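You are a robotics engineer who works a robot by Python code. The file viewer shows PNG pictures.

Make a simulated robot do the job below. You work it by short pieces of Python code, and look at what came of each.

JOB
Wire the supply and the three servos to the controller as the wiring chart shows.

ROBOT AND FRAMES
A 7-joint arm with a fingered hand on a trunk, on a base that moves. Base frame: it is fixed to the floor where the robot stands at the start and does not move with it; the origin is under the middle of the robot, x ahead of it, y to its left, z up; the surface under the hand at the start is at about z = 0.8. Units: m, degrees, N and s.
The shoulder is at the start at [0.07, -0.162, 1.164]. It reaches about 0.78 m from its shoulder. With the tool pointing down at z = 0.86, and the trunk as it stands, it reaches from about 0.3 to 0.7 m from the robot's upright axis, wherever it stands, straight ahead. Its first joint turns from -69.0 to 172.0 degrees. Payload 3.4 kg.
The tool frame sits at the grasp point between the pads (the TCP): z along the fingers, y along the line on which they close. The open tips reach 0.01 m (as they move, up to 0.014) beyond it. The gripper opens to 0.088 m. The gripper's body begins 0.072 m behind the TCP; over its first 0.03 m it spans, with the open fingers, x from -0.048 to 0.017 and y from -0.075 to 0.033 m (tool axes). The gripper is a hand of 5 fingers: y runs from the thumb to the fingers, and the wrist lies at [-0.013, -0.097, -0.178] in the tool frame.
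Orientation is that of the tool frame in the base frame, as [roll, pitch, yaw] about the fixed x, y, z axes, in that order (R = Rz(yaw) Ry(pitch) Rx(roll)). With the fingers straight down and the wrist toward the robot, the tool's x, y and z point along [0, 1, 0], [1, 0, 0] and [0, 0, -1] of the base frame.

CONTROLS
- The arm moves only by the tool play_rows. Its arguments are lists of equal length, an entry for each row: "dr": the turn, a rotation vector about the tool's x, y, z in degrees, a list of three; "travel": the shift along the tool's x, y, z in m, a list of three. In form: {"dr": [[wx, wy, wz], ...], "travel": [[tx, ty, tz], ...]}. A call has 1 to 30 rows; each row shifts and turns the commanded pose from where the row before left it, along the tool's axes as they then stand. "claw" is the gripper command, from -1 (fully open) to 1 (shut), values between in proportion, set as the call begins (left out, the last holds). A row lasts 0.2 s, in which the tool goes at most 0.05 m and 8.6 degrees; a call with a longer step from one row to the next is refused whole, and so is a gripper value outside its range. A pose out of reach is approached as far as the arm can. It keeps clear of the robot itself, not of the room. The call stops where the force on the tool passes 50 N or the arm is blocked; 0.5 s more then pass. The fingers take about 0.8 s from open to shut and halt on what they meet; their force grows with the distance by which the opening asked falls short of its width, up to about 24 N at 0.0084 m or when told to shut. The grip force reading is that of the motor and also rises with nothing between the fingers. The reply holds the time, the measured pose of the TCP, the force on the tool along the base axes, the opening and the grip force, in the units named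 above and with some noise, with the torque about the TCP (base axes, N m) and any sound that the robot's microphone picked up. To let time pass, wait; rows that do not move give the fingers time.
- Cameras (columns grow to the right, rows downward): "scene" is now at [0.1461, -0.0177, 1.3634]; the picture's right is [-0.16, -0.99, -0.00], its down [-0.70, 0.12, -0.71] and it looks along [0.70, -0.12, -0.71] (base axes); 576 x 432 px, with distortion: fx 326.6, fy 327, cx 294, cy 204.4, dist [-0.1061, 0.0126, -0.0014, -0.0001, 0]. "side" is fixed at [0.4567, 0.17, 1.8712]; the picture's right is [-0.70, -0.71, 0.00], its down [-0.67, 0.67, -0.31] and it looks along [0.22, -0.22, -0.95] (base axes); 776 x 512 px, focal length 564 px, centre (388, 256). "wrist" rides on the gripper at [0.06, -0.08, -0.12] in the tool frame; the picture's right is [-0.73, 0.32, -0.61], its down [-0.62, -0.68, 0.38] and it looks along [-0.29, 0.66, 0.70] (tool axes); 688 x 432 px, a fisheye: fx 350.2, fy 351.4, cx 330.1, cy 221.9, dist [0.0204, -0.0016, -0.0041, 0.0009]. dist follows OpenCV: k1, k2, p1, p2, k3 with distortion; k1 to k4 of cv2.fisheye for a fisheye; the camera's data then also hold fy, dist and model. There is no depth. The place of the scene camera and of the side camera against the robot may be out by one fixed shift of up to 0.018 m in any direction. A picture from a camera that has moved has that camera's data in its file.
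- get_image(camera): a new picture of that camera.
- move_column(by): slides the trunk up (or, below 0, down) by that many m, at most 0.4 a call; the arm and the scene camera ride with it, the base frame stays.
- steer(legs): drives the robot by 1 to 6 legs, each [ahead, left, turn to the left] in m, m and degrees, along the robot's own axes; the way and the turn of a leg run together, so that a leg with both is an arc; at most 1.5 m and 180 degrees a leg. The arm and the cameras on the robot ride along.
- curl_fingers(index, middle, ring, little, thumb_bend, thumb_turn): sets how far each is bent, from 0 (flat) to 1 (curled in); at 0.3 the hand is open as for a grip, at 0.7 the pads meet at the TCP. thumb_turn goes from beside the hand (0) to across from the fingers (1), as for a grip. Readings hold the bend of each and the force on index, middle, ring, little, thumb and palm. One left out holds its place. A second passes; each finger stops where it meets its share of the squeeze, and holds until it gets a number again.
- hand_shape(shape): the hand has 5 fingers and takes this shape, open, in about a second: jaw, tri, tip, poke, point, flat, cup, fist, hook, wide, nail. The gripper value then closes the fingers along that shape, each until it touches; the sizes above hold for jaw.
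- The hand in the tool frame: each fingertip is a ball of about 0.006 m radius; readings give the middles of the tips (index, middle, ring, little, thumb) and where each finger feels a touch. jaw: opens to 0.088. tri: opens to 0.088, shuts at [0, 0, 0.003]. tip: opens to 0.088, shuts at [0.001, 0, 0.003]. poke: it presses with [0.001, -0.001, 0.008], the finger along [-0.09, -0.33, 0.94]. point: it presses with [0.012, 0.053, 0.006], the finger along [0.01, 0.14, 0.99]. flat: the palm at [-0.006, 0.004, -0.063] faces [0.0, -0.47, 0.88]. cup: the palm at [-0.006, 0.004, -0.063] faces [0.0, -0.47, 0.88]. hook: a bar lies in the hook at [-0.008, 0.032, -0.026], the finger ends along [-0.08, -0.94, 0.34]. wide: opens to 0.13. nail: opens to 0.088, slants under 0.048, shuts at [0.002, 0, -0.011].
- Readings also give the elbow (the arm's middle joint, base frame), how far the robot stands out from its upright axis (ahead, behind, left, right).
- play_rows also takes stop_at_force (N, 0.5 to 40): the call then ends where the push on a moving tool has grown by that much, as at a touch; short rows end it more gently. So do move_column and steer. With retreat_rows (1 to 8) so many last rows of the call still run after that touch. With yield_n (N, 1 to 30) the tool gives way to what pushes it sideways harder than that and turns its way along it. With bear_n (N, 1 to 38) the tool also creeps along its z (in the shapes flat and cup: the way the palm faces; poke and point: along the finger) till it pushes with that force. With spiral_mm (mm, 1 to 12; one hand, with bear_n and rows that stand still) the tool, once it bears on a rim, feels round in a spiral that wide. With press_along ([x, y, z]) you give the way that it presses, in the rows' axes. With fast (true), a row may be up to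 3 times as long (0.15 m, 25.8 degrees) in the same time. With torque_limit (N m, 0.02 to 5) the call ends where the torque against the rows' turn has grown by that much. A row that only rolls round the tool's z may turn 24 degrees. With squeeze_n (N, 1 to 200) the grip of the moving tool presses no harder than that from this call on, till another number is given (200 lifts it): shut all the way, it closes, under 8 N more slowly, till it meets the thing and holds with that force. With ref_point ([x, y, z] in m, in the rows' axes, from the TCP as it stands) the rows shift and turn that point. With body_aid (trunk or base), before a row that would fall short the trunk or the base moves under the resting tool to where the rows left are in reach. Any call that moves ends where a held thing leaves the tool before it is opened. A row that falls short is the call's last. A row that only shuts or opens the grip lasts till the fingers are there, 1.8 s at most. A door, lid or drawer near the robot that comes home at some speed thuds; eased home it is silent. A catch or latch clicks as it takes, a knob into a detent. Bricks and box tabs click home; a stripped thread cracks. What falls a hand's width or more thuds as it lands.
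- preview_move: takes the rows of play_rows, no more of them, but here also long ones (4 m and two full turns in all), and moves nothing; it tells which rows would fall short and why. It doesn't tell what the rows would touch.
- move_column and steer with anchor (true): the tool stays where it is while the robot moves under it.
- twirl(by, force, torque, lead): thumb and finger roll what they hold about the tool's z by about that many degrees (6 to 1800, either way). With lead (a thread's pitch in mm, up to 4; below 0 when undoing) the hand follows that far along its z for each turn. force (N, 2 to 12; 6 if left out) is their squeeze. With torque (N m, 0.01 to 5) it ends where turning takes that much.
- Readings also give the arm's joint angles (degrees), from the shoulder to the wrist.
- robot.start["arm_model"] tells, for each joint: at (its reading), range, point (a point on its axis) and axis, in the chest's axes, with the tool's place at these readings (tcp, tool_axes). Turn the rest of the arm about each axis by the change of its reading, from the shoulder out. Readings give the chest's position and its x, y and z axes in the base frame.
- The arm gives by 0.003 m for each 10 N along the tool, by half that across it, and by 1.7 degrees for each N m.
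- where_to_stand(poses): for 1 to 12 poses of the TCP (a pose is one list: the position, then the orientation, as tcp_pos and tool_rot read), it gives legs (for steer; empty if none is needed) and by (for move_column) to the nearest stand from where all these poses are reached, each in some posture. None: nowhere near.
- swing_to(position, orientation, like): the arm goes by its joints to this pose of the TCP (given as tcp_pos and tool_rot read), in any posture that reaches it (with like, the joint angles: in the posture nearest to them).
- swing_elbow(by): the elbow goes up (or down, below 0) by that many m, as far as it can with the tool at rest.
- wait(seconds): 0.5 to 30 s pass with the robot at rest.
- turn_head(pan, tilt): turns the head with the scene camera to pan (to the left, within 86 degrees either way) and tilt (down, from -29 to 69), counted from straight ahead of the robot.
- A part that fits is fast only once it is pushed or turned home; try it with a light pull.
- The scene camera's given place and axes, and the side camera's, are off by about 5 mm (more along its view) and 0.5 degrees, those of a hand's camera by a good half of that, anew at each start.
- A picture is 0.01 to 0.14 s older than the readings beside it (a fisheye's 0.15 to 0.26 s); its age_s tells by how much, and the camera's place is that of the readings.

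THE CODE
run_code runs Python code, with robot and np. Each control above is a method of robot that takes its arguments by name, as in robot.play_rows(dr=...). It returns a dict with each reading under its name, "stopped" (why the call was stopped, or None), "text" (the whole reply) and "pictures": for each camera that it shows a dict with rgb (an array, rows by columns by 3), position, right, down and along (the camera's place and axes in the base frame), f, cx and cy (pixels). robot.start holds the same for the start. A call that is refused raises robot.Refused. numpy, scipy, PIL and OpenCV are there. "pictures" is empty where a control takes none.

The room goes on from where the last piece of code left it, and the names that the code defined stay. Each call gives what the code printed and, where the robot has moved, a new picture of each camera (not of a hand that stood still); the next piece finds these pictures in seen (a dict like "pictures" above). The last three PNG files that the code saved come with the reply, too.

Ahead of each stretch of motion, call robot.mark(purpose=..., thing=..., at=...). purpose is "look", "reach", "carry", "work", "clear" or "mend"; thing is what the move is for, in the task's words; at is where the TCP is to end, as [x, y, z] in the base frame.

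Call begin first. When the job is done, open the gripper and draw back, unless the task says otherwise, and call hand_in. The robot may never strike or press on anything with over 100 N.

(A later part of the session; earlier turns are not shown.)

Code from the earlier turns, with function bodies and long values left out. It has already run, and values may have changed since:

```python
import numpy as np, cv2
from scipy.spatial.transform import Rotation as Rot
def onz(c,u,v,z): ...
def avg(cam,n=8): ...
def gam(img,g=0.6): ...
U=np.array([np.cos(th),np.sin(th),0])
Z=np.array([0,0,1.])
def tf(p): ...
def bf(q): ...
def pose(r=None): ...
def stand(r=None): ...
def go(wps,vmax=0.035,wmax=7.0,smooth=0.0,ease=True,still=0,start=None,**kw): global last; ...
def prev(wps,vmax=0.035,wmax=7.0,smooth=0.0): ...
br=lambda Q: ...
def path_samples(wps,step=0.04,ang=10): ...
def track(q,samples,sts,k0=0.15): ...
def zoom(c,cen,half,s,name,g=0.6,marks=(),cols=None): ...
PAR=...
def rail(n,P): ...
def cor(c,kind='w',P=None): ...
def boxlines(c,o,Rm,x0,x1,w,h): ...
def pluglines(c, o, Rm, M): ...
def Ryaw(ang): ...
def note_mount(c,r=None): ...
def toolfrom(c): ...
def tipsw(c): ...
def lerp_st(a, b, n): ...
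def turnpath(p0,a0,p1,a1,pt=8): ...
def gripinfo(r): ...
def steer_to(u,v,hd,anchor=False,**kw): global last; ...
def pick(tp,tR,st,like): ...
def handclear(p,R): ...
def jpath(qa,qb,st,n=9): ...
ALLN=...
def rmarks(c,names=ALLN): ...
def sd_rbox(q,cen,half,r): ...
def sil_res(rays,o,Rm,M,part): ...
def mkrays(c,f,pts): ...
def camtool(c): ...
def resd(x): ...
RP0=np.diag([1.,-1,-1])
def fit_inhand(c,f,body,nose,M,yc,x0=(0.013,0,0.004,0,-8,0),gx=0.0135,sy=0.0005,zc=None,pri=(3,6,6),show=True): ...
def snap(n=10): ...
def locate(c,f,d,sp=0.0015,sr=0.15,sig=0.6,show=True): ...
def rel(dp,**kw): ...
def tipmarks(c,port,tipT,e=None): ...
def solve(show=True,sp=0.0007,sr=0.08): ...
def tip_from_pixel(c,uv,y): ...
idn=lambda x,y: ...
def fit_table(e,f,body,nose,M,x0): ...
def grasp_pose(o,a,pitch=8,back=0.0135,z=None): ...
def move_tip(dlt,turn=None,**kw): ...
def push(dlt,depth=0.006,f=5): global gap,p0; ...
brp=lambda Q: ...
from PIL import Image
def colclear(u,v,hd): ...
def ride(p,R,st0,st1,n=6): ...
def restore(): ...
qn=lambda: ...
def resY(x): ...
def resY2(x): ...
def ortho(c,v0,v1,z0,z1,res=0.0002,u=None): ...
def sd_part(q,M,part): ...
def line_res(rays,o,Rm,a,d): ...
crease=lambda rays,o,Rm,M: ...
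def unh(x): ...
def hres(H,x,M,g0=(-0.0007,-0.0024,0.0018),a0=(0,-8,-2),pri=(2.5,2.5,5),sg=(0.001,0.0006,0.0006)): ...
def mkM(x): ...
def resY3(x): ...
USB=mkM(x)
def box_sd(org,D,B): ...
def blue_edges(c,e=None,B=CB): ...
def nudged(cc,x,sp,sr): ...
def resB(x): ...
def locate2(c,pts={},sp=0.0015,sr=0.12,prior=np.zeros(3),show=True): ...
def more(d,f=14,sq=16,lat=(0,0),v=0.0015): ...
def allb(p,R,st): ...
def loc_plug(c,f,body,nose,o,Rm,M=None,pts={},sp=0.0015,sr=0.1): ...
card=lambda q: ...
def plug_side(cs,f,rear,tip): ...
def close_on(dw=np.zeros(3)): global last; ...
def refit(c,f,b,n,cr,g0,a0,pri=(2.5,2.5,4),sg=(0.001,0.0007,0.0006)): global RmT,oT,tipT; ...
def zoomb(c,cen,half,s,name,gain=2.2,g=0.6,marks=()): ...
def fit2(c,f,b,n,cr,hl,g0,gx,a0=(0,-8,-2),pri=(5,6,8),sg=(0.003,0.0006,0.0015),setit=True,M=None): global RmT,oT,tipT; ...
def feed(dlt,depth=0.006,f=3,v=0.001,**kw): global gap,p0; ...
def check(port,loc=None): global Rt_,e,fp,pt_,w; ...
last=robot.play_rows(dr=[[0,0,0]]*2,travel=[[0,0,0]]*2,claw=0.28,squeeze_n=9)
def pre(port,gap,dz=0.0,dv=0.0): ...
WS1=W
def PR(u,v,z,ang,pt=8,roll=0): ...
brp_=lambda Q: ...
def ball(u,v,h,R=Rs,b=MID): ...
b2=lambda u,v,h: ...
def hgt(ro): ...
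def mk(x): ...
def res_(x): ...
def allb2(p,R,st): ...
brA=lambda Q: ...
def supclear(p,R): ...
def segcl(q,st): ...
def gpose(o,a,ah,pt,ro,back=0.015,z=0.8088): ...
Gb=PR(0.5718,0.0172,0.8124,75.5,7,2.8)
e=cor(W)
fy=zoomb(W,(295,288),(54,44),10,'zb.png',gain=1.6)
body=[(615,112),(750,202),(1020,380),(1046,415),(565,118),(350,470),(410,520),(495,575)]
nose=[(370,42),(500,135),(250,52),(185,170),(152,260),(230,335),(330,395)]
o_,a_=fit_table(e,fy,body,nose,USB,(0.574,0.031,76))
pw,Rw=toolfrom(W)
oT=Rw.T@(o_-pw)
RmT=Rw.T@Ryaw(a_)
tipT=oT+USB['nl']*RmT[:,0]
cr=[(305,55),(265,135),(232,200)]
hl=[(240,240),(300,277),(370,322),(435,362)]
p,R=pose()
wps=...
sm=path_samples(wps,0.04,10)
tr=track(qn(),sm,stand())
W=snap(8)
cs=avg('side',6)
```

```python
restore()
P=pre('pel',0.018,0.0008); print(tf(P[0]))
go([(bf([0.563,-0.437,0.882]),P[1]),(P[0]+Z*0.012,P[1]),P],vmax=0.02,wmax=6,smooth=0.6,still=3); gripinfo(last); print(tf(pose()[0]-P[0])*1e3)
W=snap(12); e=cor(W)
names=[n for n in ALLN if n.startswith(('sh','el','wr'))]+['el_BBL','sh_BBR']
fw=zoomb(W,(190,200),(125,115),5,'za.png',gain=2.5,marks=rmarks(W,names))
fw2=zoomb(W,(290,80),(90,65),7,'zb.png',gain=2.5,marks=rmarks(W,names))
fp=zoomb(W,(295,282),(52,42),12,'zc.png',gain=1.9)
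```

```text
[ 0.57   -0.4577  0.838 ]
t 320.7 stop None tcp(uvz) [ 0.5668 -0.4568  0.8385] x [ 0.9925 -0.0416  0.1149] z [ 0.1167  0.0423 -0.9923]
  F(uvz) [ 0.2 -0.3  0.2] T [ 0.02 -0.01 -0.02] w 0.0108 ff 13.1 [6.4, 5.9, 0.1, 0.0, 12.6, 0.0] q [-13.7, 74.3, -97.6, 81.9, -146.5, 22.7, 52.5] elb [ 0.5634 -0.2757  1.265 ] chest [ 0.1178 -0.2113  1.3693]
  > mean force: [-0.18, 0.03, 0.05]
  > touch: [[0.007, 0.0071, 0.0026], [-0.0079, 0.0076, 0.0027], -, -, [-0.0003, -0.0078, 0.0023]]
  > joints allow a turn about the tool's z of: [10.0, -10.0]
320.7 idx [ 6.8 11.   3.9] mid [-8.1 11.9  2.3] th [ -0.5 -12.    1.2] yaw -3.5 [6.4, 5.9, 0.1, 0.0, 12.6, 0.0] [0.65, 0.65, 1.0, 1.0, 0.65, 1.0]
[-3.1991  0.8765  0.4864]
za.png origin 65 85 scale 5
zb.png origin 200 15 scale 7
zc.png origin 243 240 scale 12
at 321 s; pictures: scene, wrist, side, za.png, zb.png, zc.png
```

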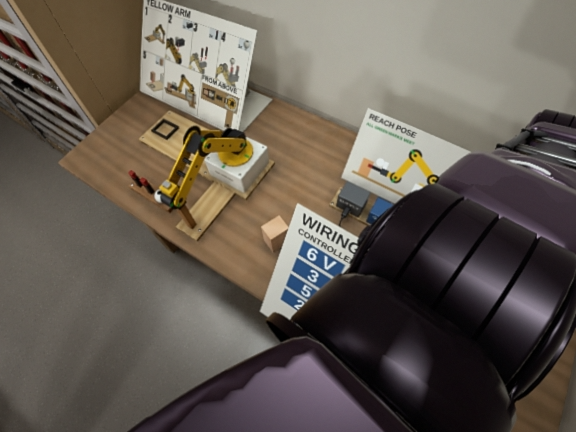

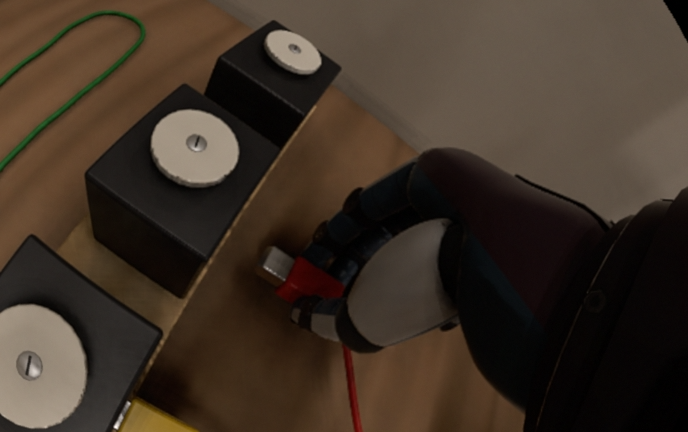

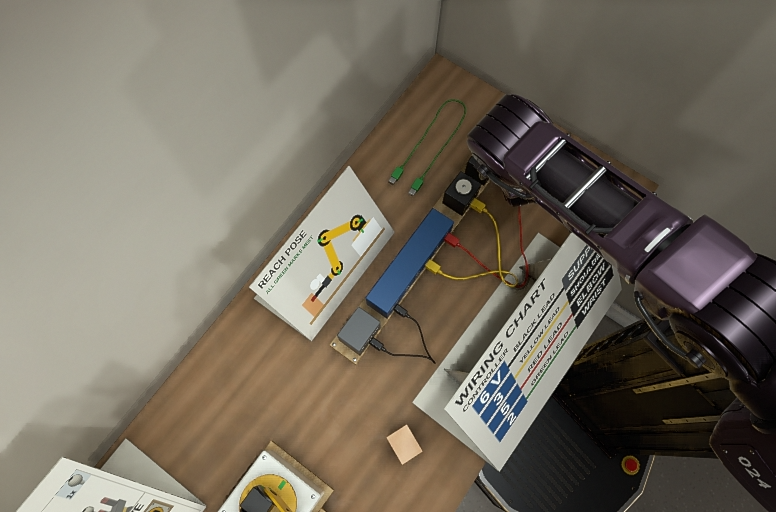

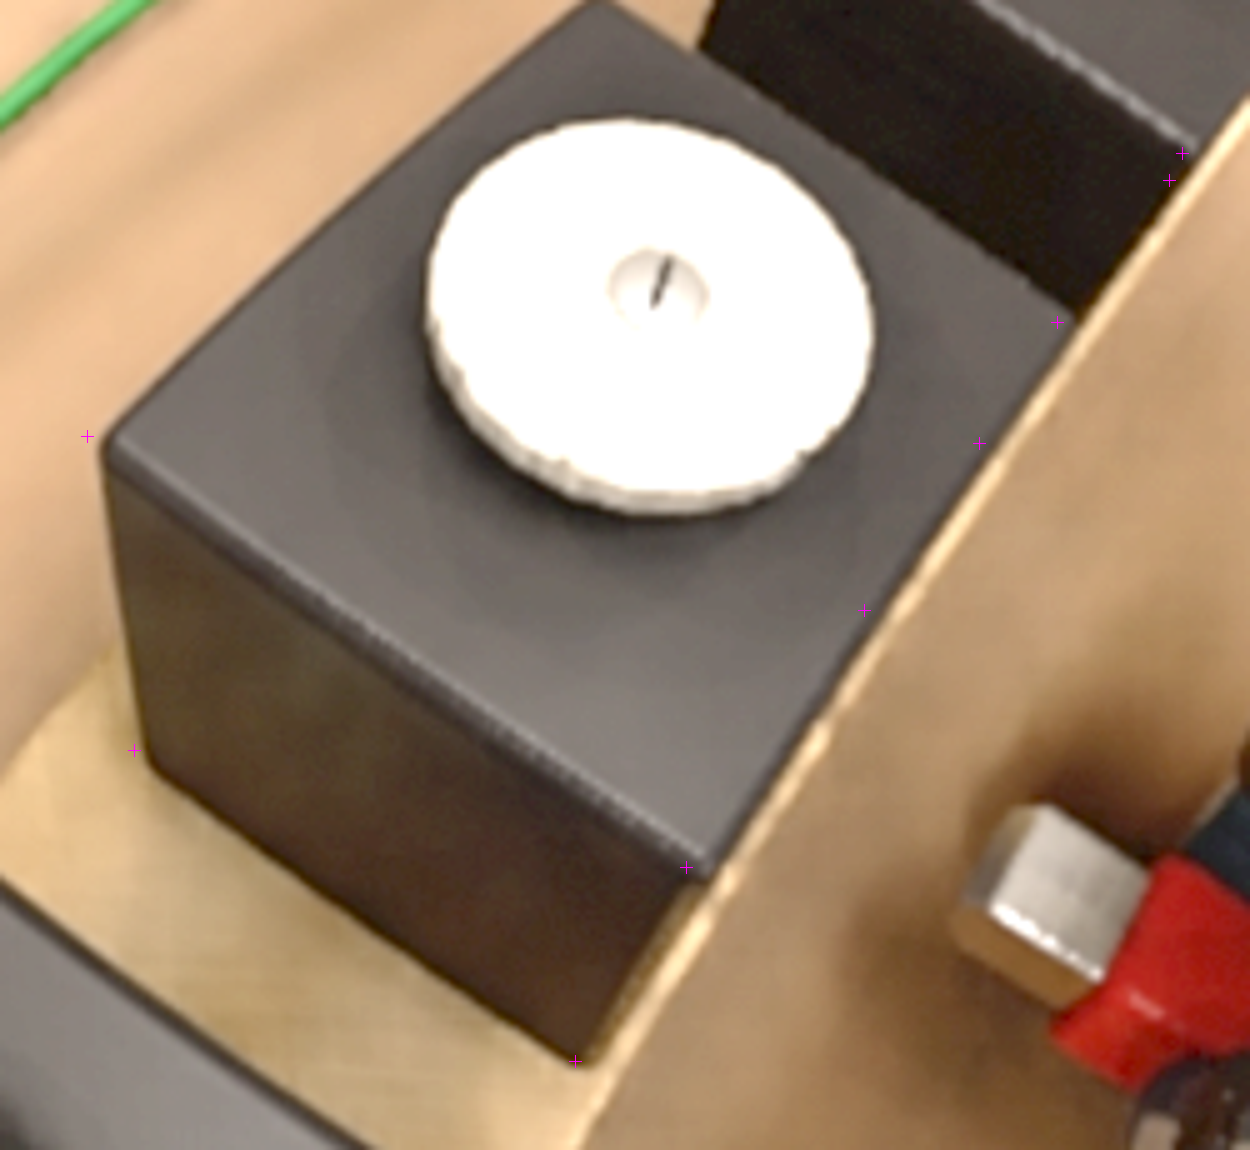

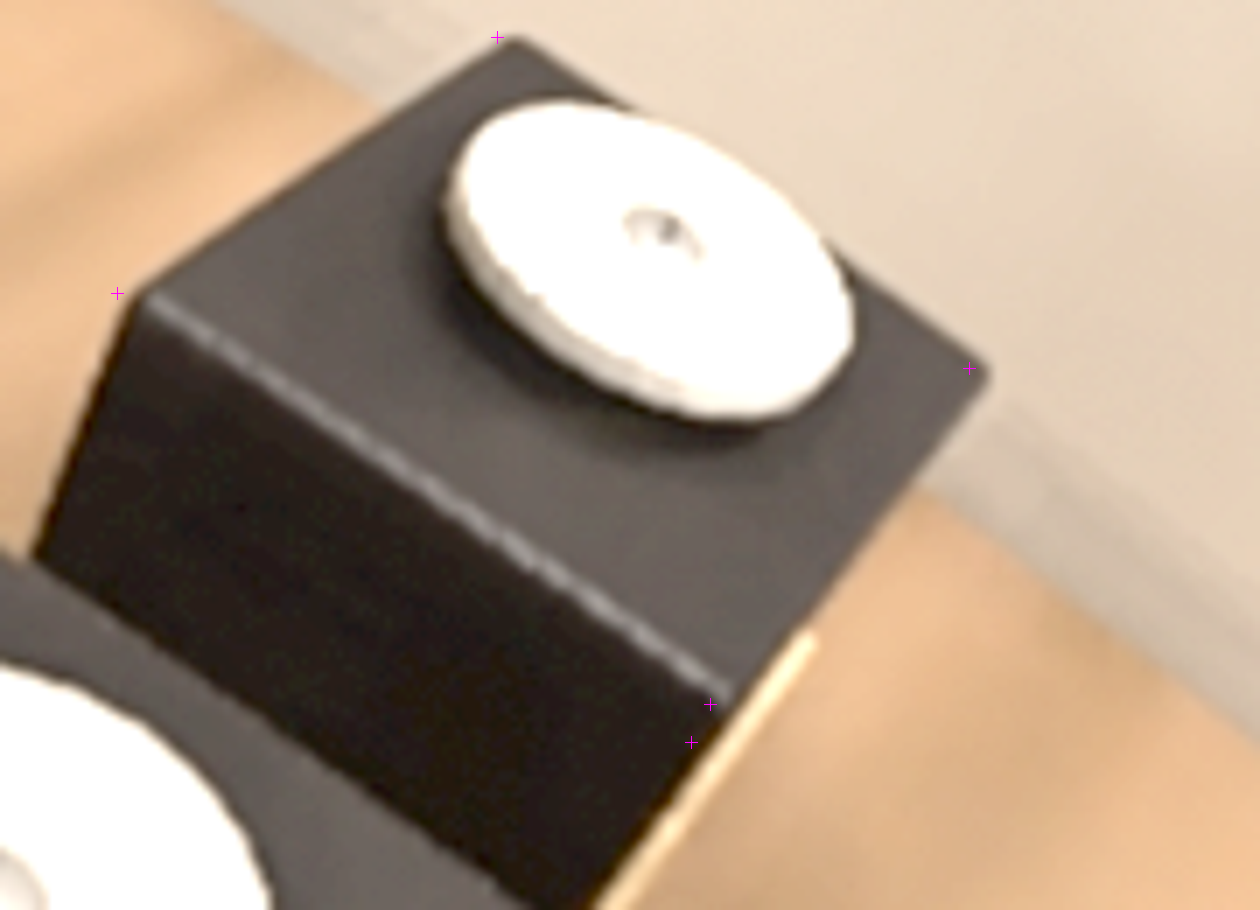

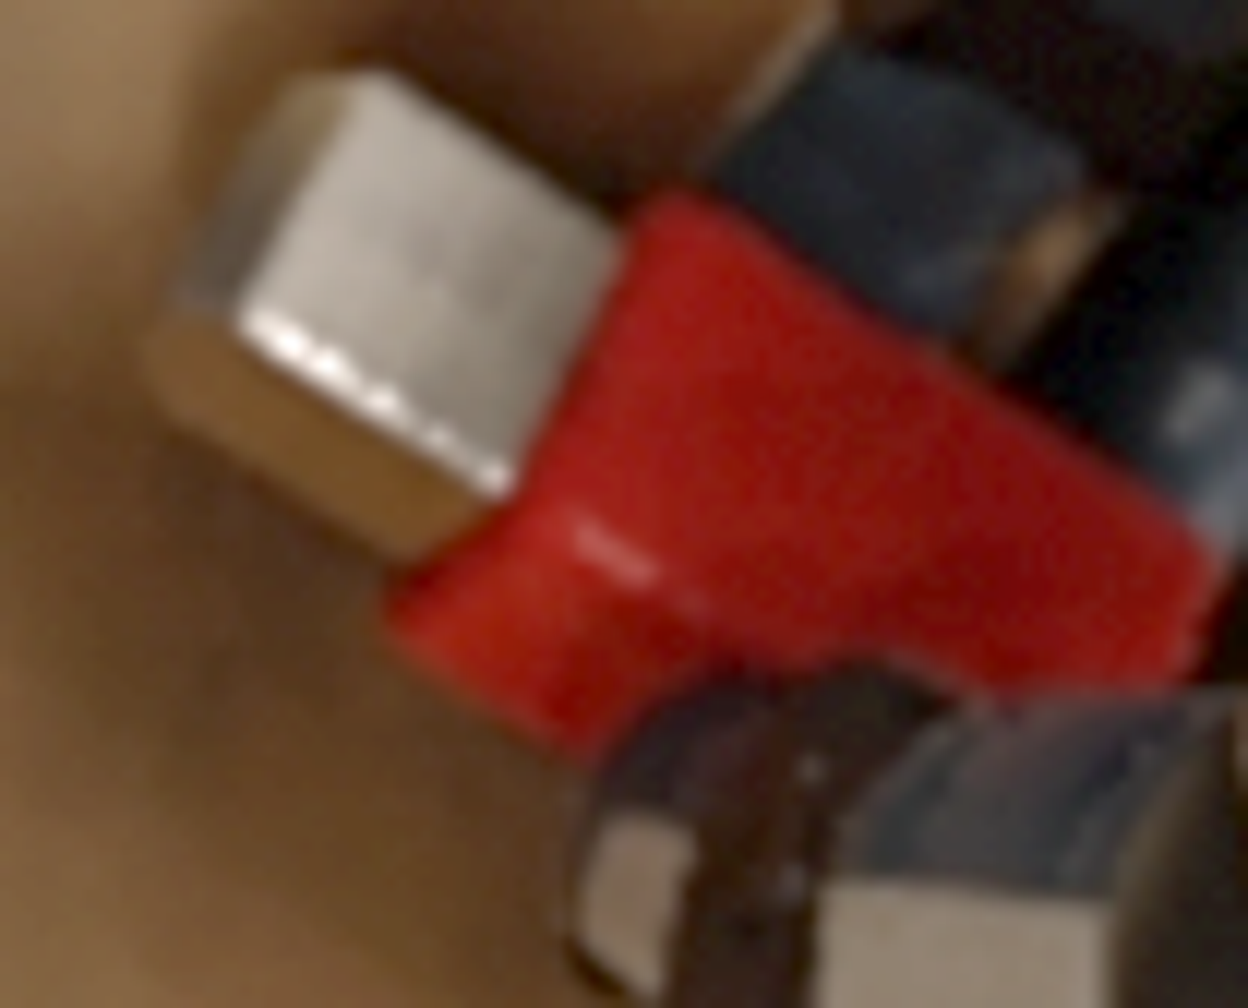

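```python
restore()
WE1=W
pts={n:np.array(fw(*xy)) for n,xy in dict(el_TBR=(600,-4),el_TBL=(100,444),el_TFL=(710,873),el_TFR=(1080,320),el_BFL=(583,1071),el_BBL=(151,766)).items()}
pts.update({n:np.array(fw2(*xy)) for n,xy in dict(wr_TBL=(138,292),wr_TBR=(516,32),wr_TFR=(994,370),wr_TFL=(733,700)).items()})
fw3=zoomb(W,(100,330),(100,102),6,'za.png',gain=2.2,marks=rmarks(W,names))
fw4=zoomb(W,(135,405),(40,27),14,'zb.png',gain=2.2)
b=[(720,200),(850,292),(1000,388),(1190,520),(1215,570),(640,205),(382,615),(460,692),(560,758)]
n=[(420,92),(590,215),(290,85),(215,200),(140,355),(240,452),(380,555)]
cr=[(345,110),(295,205),(250,292)]; hl=[(290,340),(325,365),(380,400),(495,475)]
for a0,pri in (((1.1,-7.5,-2),(3,3,3)),((1.1,-7,-2),(3,1,3)),((1.1,-10,-2),(3,3,1))):
    s=fit2(W,fp,b,n,cr,hl,(-0.0003,-0.0002,0.0037),0.0145,a0=a0,pri=pri,sg=(0.001,0.0005,0.0007))
```

```text
za.png origin 0 228 scale 6
zb.png origin 95 378 scale 14
[14.5 -1.2  5.3  2.9 -7.2 -0.5] ± [0.2 0.3 0.5 1.  0.8 0.6] rms 0.9 grip [ 0.0001 -0.0011  0.0035] tip [ 0.0265 -0.0013  0.0068]
[14.5 -1.2  5.3  2.8 -7.2 -0.5] ± [0.2 0.3 0.5 1.  0.6 0.5] rms 0.9 grip [ 0.0001 -0.001   0.0035] tip [ 0.0265 -0.0013  0.0068]
[14.5 -1.1  5.4  2.9 -7.3 -0.7] ± [0.2 0.3 0.5 1.  0.7 0.5] rms 0.95 grip [ 0.0001 -0.001   0.0035] tip [ 0.0265 -0.0013  0.0069]
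at 321 s; pictures: za.png, zb.png
```

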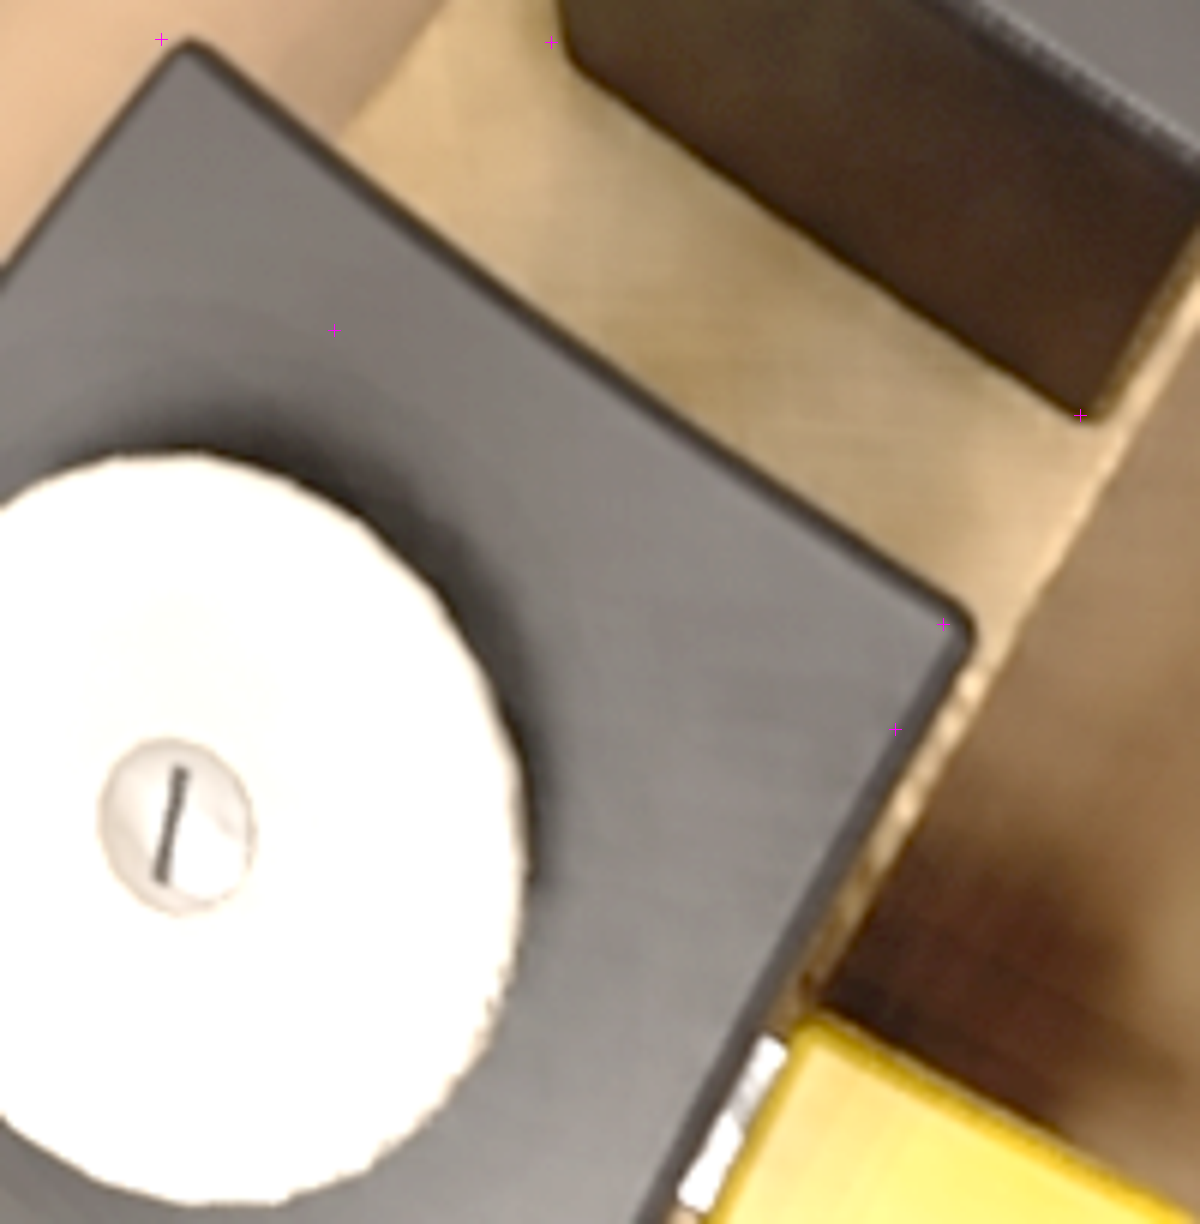

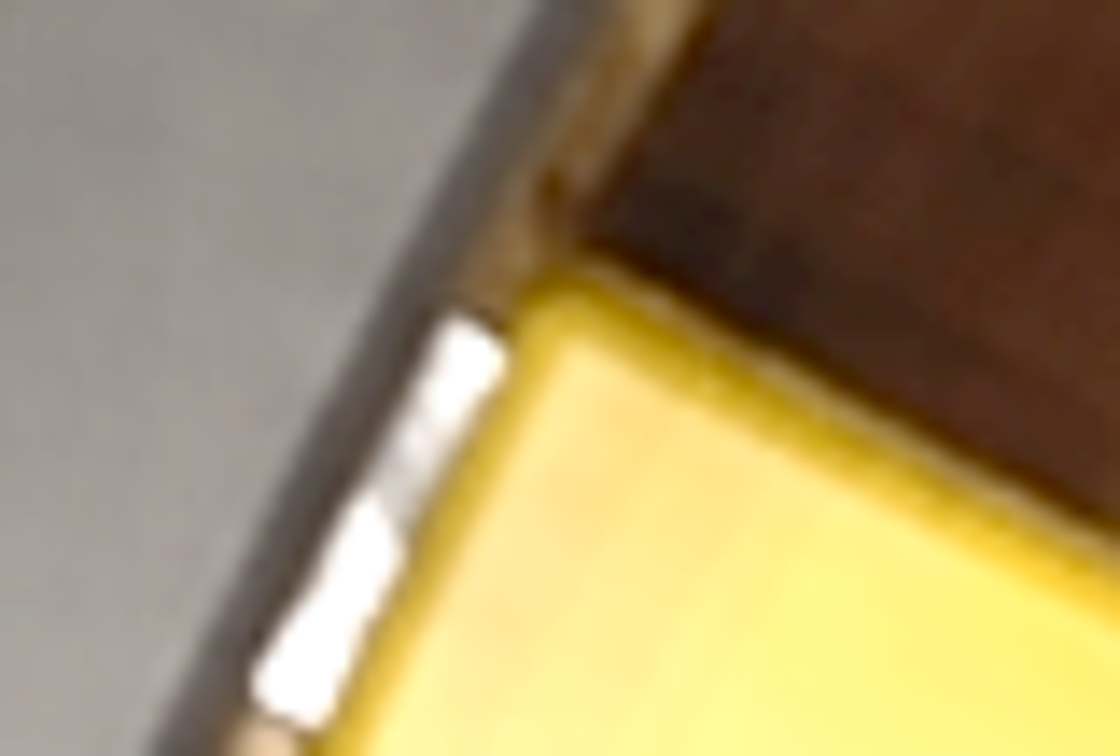

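```python
restore()
pts.update({n:np.array(fw3(*xy)) for n,xy in dict(sh_TBR=(188,30),sh_TFR=(986,627)).items()})
e,pt_,Rt_=locate(W,(lambda x,y:np.array([x,y])),pts,sp=0.002,sr=0.2)
print('tip to port',tf(rail('pel',PAR)-(pt_+Rt_@tipT))*1e3, tf(e['position']))
for xy in ((520,320),(420,530),(330,725)): print('yellow front',tf(onz(e,*fw4(*xy),0.8385)))
for xy in ((440,315),(250,680)): print('face edge',tf(onz(e,*fw4(*xy),0.863)))
eS=cor(WS1); 
fs1=zoomb(WS1,(125,410),(40,22),14,'zb.png',gain=2.2)
print([k for k in ('W4r','W3r','W2r','W1r','W5_','WR0','WR1','WR2','WY6','WY7') ], [tf(globals()[k]['position']).round(3).tolist() for k in ('W4r','W3r','W2r','W1r','W5_','WR0','WR1','WR2','WY6','WY7','WS1')])
```

```text
camera shift uvz mm [ 1.29  0.45 -0.94] turn [ 0.01 -0.18 -0.1 ] res px [-0.2 -0.6  1.3 -1.   0.6 -0.5 -0.4  0.6  2.4 -1.2 -0.2 -2.2  0.2  0.2
 -0.1  0.7 -0.7 -0.2  0.4  0.6 -0.8  2.7 -1.5  0.9]
tip to port [18.4362 -0.4003 -0.9479] [ 0.6143 -0.3869  0.9643]
yellow front [ 0.6128 -0.3821  0.8385]
yellow front [ 0.6126 -0.3764  0.8385]
yellow front [ 0.6124 -0.371   0.8385]
face edge [ 0.6144 -0.3823  0.863 ]
face edge [ 0.6145 -0.3741  0.863 ]
zb.png origin 85 388 scale 14
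['W4r', 'W3r', 'W2r', 'W1r', 'W5_', 'WR0', 'WR1', 'WR2', 'WY6', 'WY7'] [[0.631, -0.206, 0.96], [0.632, -0.21, 0.964], [0.634, -0.208, 0.964], [0.621, -0.212, 0.966], [0.624, 0.155, 0.948], [0.496, 0.07, 0.979], [0.5, 0.072, 0.938], [0.499, 0.072, 0.939], [0.729, 0.219, 1.048], [0.676, 0.159, 0.964], [0.614, -0.295, 0.964]]
at 321 s; pictures: zb.png
```

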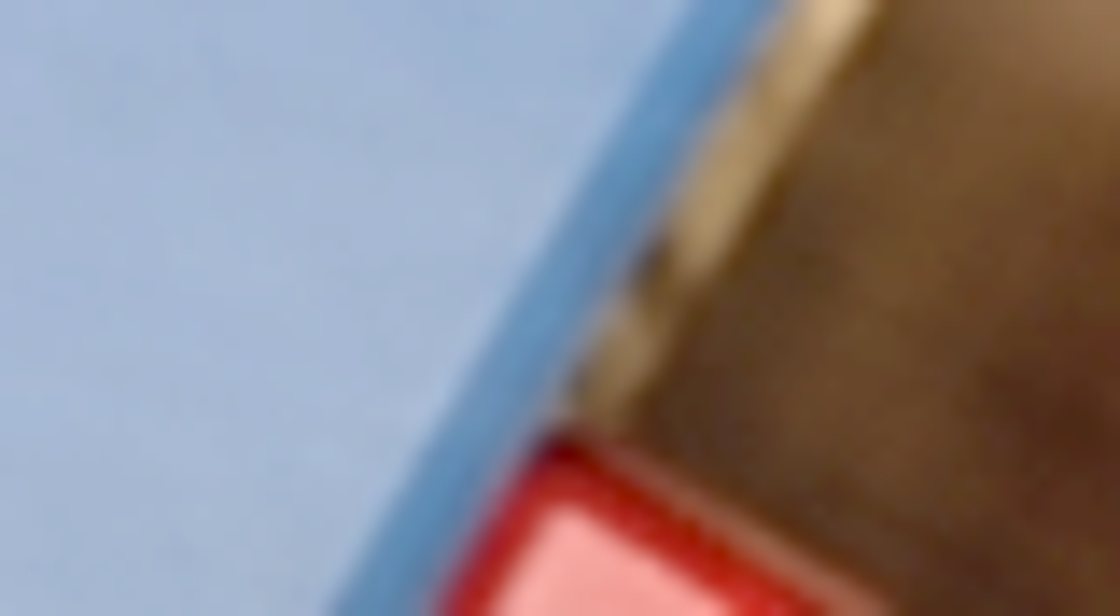

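```python
restore()
RmT=Rot.from_euler('xyz',[0.5,-6.7,-1.2],degrees=True).as_matrix()@RP0; tipT=np.array([0.0264,-0.0012,0.0069]); oT=tipT-USB['nl']*RmT[:,0]
d=rail('pel',PAR)-(pt_+Rt_@tipT); print(tf(d)*1e3)
turn=Ryaw(0)@(Rt_@RmT).T; print(tf(Rot.from_matrix(turn).as_rotvec(degrees=True)))
robot.mark(purpose='work',thing='push the red plug into the ELBOW servo',at=[float(x) for x in pose()[0]+d+U*0.012])
move_tip(d-U*0.0045+Z*0.0002,turn,vmax=0.004,ease=False,still=2); gripinfo(last)
W=snap(12); e=cor(W)
fw=zoomb(W,(210,205),(125,115),5,'za.png',gain=2.5,marks=rmarks(W,names))
fw2=zoomb(W,(295,85),(90,65),7,'zb.png',gain=2.5,marks=rmarks(W,names))
fw3=zoomb(W,(120,335),(100,97),5,'zc.png',gain=2.2,marks=rmarks(W,names))
```

```text
[18.5004 -0.3231 -0.9208]
[-2.9777  0.1408  0.8234]
t 322.0 stop None tcp(uvz) [ 0.5823 -0.4594  0.838 ] x [ 0.993  -0.026   0.1149] z [ 0.1148 -0.0082 -0.9934]
  F(uvz) [-0.6  0.3 -1. ] T [ 0.    0.01 -0.04] w 0.0108 ff 13.3 [6.4, 6.0, 0.0, 0.1, 12.6, 0.0] q [-6.1, 73.9, -105.5, 79.3, -136.3, 22.8, 43.8] elb [ 0.5616 -0.2649  1.2591] chest [ 0.1169 -0.2116  1.3692]
  > mean force: [0.01, 0.3, -0.17]
  > touch: [[0.0069, 0.0082, 0.0028], [-0.0079, 0.008, 0.0031], -, -, [-0.0003, -0.0079, 0.0027]]
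  > joints allow a turn about the tool's z of: [10.0, -20.0]
322.0 idx [ 6.8 11.   3.9] mid [-8.1 11.9  2.3] th [ -0.5 -12.    1.2] yaw -3.5 [6.4, 6.0, 0.0, 0.1, 12.6, 0.0] [0.65, 0.65, 1.0, 1.0, 0.65, 1.0]
za.png origin 85 90 scale 5
zb.png origin 205 20 scale 7
zc.png origin 20 238 scale 5
at 322 s; pictures: scene, wrist, side, za.png, zb.png, zc.png
```

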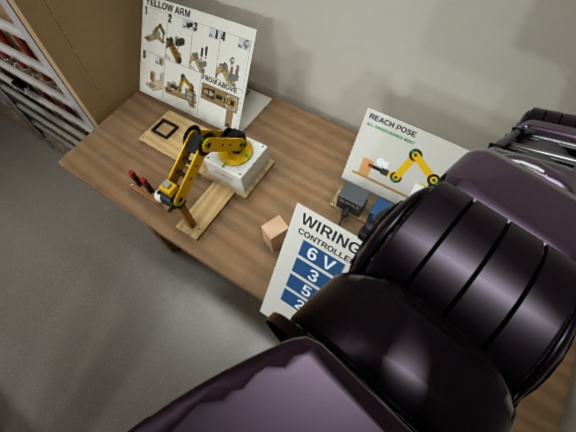

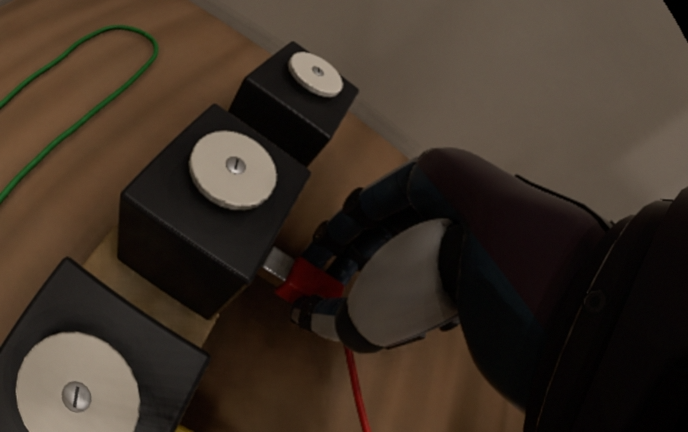

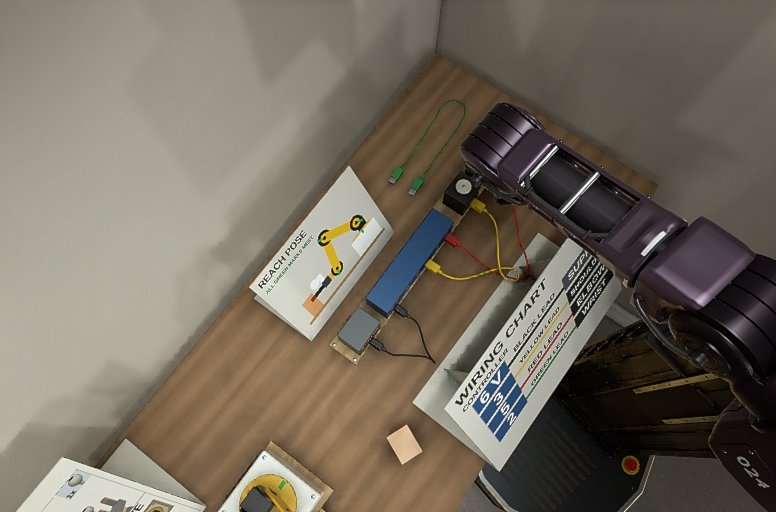

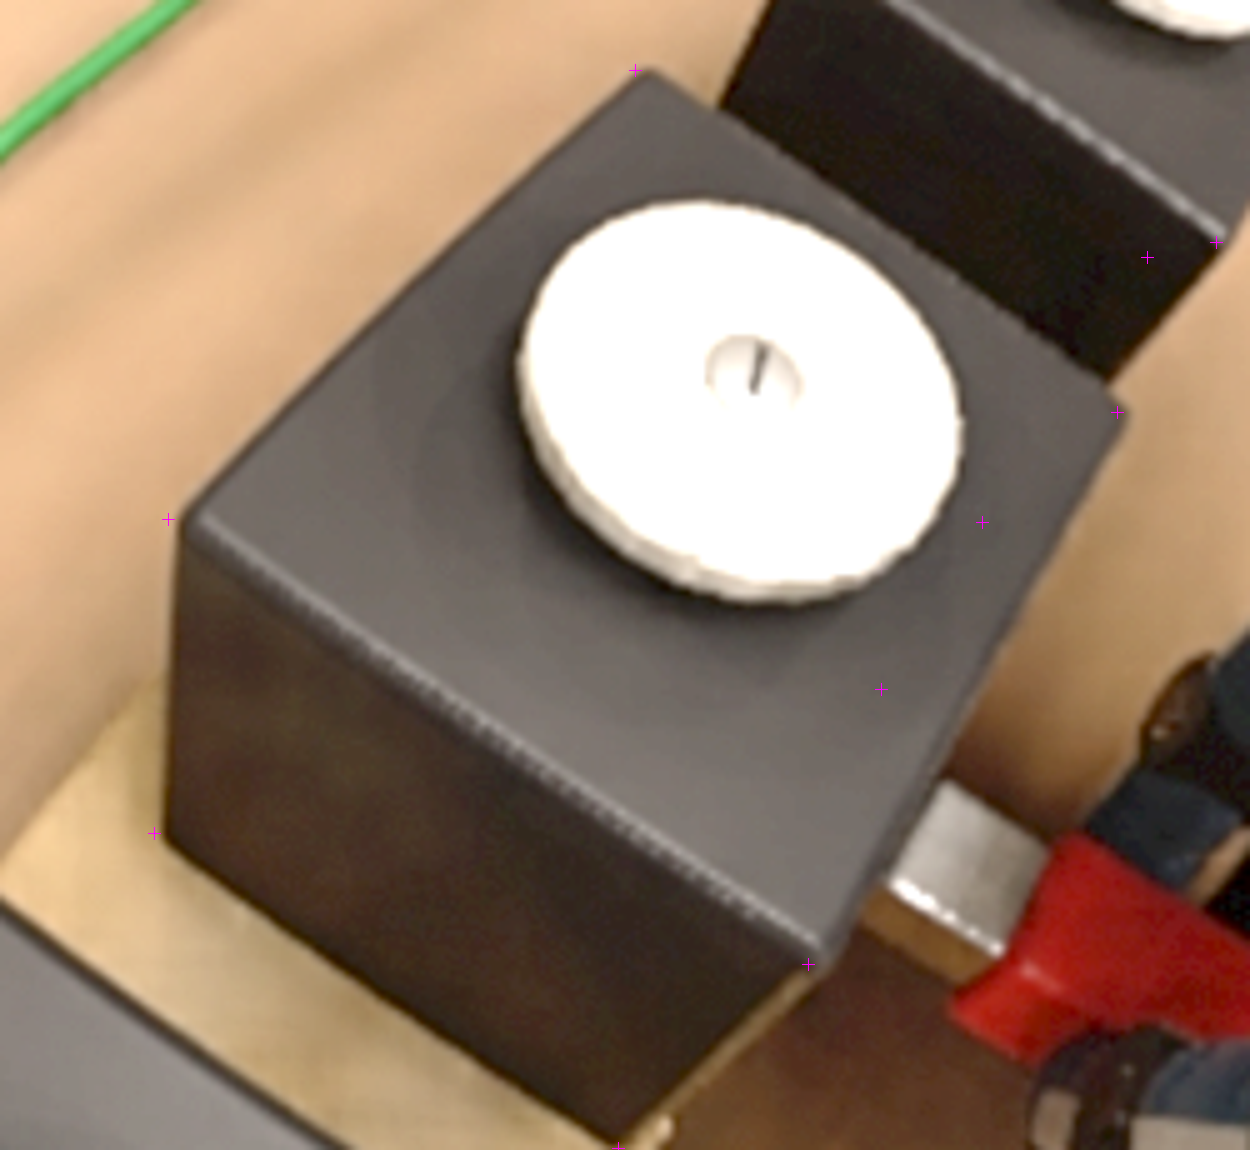

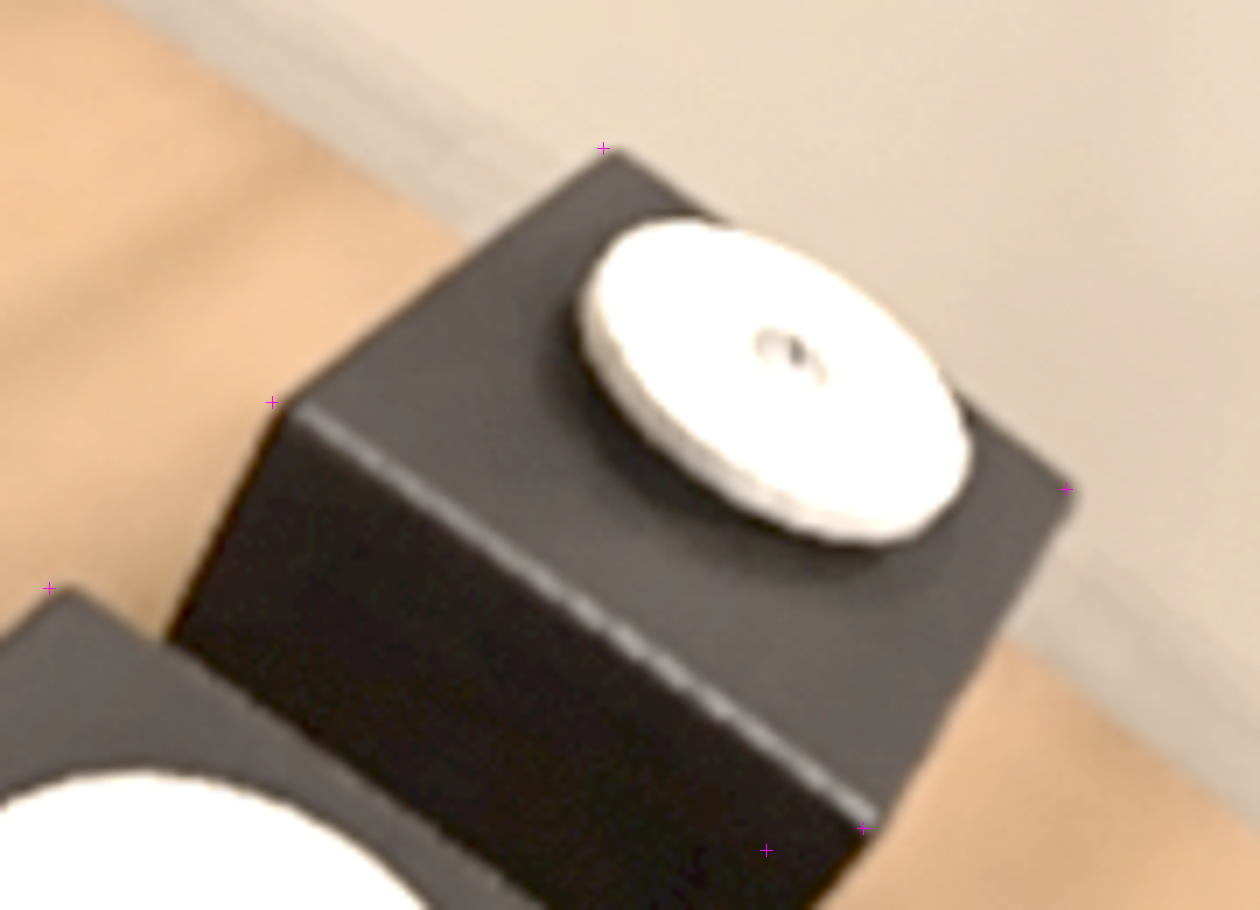

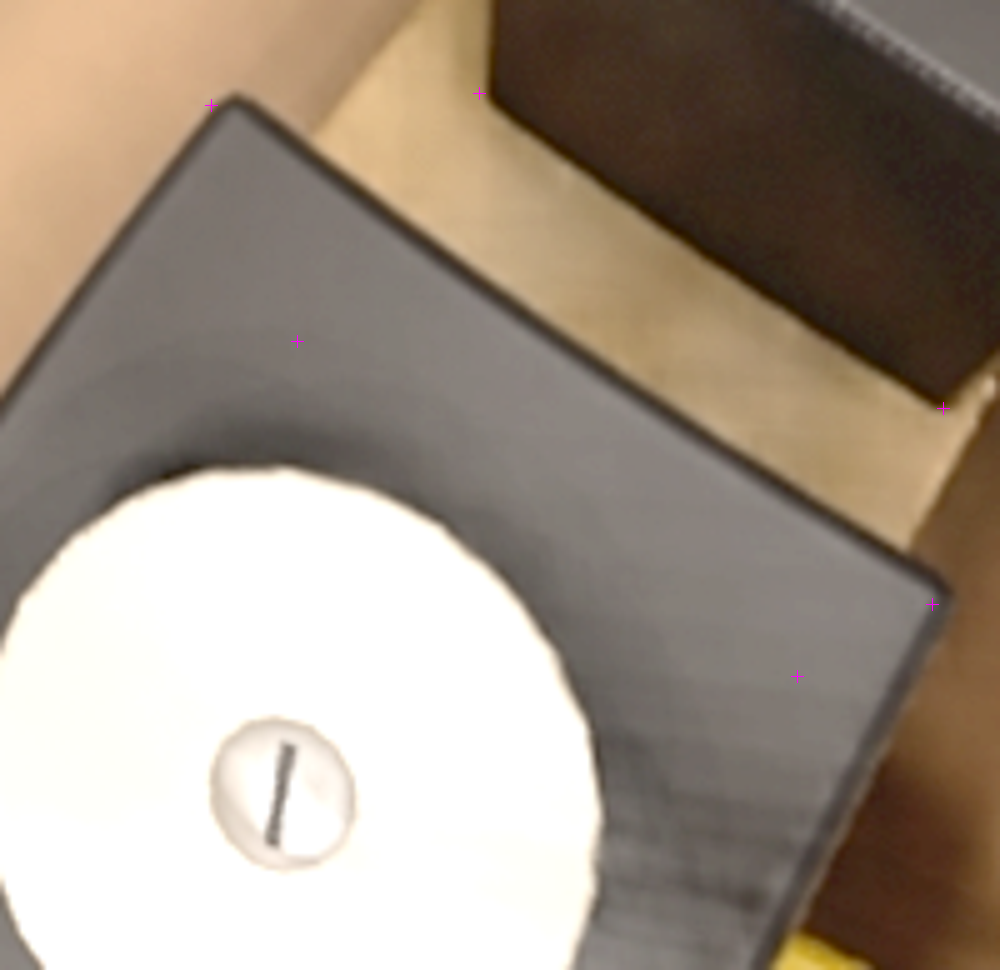

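```python
restore()
pts={n:np.array(fw(*xy)) for n,xy in dict(el_TBR=(649,63),el_TBL=(182,515),el_TFL=(828,958),el_TFR=(1134,409),el_BFL=(620,1151),el_BBL=(161,841)).items()}
pts.update({n:np.array(fw2(*xy)) for n,xy in dict(wr_TBL=(286,402),wr_TBR=(616,144),wr_TFR=(1084,489),wr_TFL=(882,827)).items()})
pts.update({n:np.array(fw3(*xy)) for n,xy in dict(sh_TBR=(233,87),sh_TFR=(960,591)).items()})
idf=lambda x,y:np.array([x,y])
e,pt_,Rt_=locate(W,idf,pts,sp=0.002,sr=0.2)
print('tip to port',tf(rail('pel',PAR)-(pt_+Rt_@tipT))*1e3, tf(e['position']),tf(Rt_@RmT[:,0]).round(3),tf(Rt_@RmT[:,1]).round(3))
e,pt2,Rt2=locate(W,idf,{k:v for k,v in pts.items() if not k.startswith('sh')},sp=0.002,sr=0.2)
print('tip to port',tf(rail('pel',PAR)-(pt2+Rt2@tipT))*1e3)
print('by reading',tf(rail('pel',PAR)-(pose()[0]+pose()[1]@tipT))*1e3)
fp=zoomb(W,(295,282),(52,42),12,'zc.png',gain=1.9,marks=pluglines(camtool(W),oT,RmT,USB))
```

```text
camera shift uvz mm [ 0.81  1.16 -1.17] turn [-0.27 -0.04 -0.  ] res px [ 0.3  0.5  0.8 -0.9  0.1 -0.1 -0.5 -0.1  2.2 -1.   0.8 -2.2  0.5 -0.4
 -0.1  0.7 -0.9  0.1 -0.2 -0.3 -1.2  2.  -1.   1.4]
tip to port [3.7155 1.1315 0.1433] [ 0.6287 -0.3812  0.9591] [ 1.    -0.004 -0.001] [ 0.004  1.    -0.003]
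camera shift uvz mm [ 0.78  0.4  -1.5 ] turn [-0.19 -0.06  0.01] res px [-0.1  0.5 -0.4 -0.2 -0.2  1.1 -0.3  0.2  1.9 -0.1  0.1 -1.5  0.4 -0.6
  0.1  0.3 -0.5 -0.1  0.  -0.2]
tip to port [3.6668 1.7178 0.5909]
by reading [ 5.2575  1.2907 -0.9511]
zc.png origin 243 240 scale 12
at 322 s; pictures: zc.png
```

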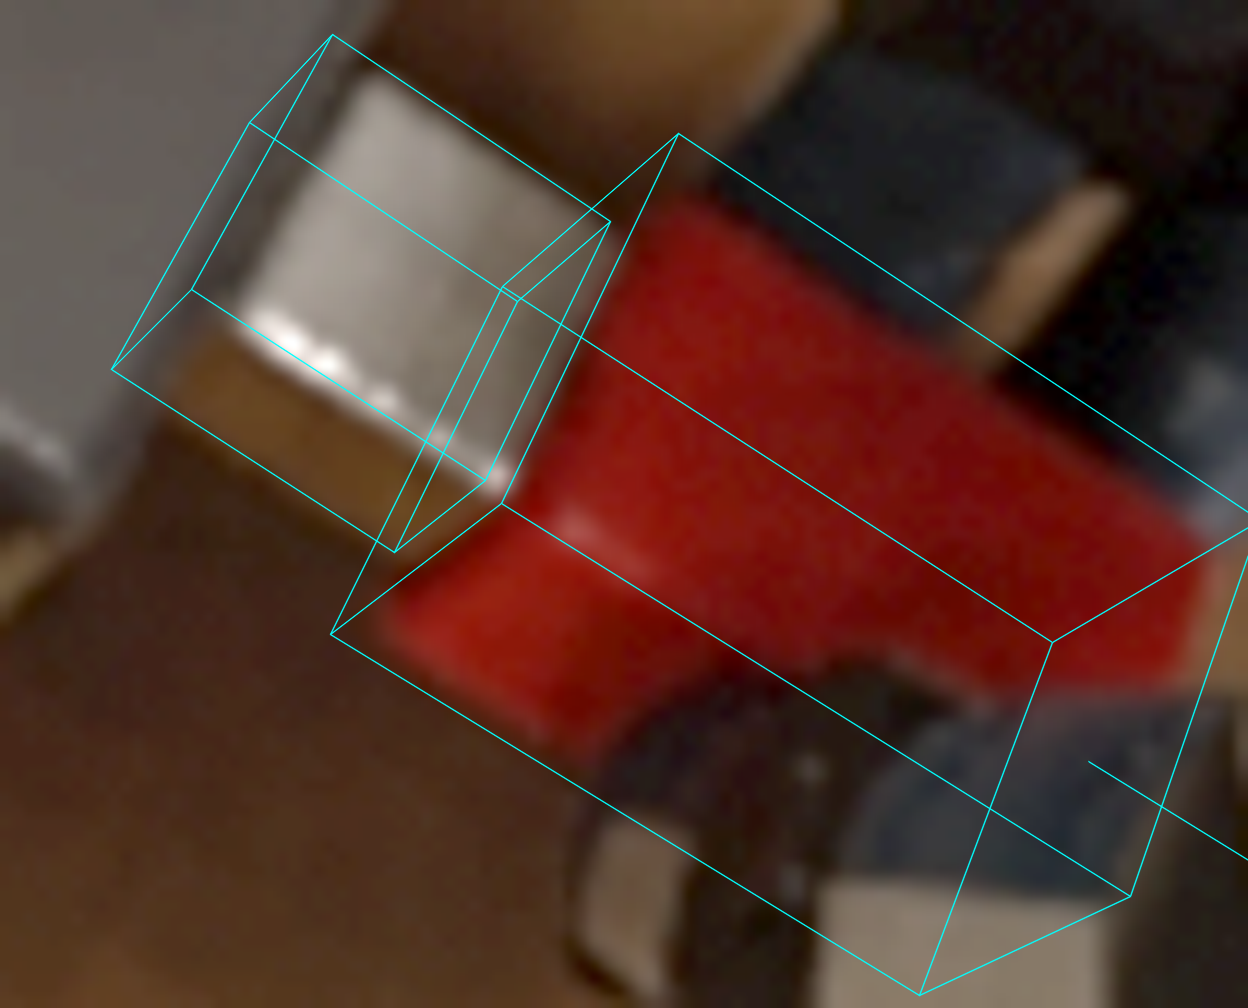

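```python
restore()
feed(bf([0.0037,0.0012,0.0002]),0.007,3)
W=snap(12); e=cor(W)
fp=zoomb(W,(295,282),(52,42),12,'zc.png',gain=2.2,marks=pluglines(camtool(W),oT,RmT,USB))
fw=zoomb(W,(230,220),(110,115),5,'za.png',gain=2.5,marks=rmarks(W,names))
fw2=zoomb(W,(305,95),(90,65),7,'zb.png',gain=2.5,marks=rmarks(W,names))
```

```text
t 325.0 stop stopped in row 12: the force on the tool changed by as much as was asked; the commanded pose now lies on the row's line, as far along as the tool got tcp(uvz) [ 0.5896 -0.4592  0.8369] x [ 0.9928 -0.026   0.1167] z [ 0.1165 -0.0083 -0.9932]
  F(uvz) [-1.4  0.4  1.2] T [ 0.01 -0.   -0.01] w 0.0107 ff 13.5 [7.0, 6.2, 0.1, 0.0, 13.1, 0.0] q [-5.2, 74.0, -106.3, 77.8, -133.0, 21.7, 40.5] elb [ 0.5657 -0.2626  1.2596] chest [ 0.1173 -0.212   1.3691]
  > touch: [[0.0072, 0.0075, 0.0032], [-0.0081, 0.0084, 0.0023], -, -, [0.0, -0.0075, 0.0017]]
  > joints allow a turn about the tool's z of: [0.0, -20.0]
  > stopped in row 12: the force on the tool changed by as much as was asked; the commanded pose now lies on the row's line, as far along as the tool got
325.0 idx [ 6.8 11.   3.9] mid [-8.1 11.9  2.3] th [ -1.2 -11.6   2.7] yaw -3.5 [7.0, 6.2, 0.1, 0.0, 13.1, 0.0] [0.65, 0.65, 1.0, 1.0, 0.65, 1.0]
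past the face mm 3.5
zc.png origin 243 240 scale 12
za.png origin 120 105 scale 5
zb.png origin 215 30 scale 7
at 325 s; pictures: scene, wrist, side, zc.png, za.png, zb.png
```

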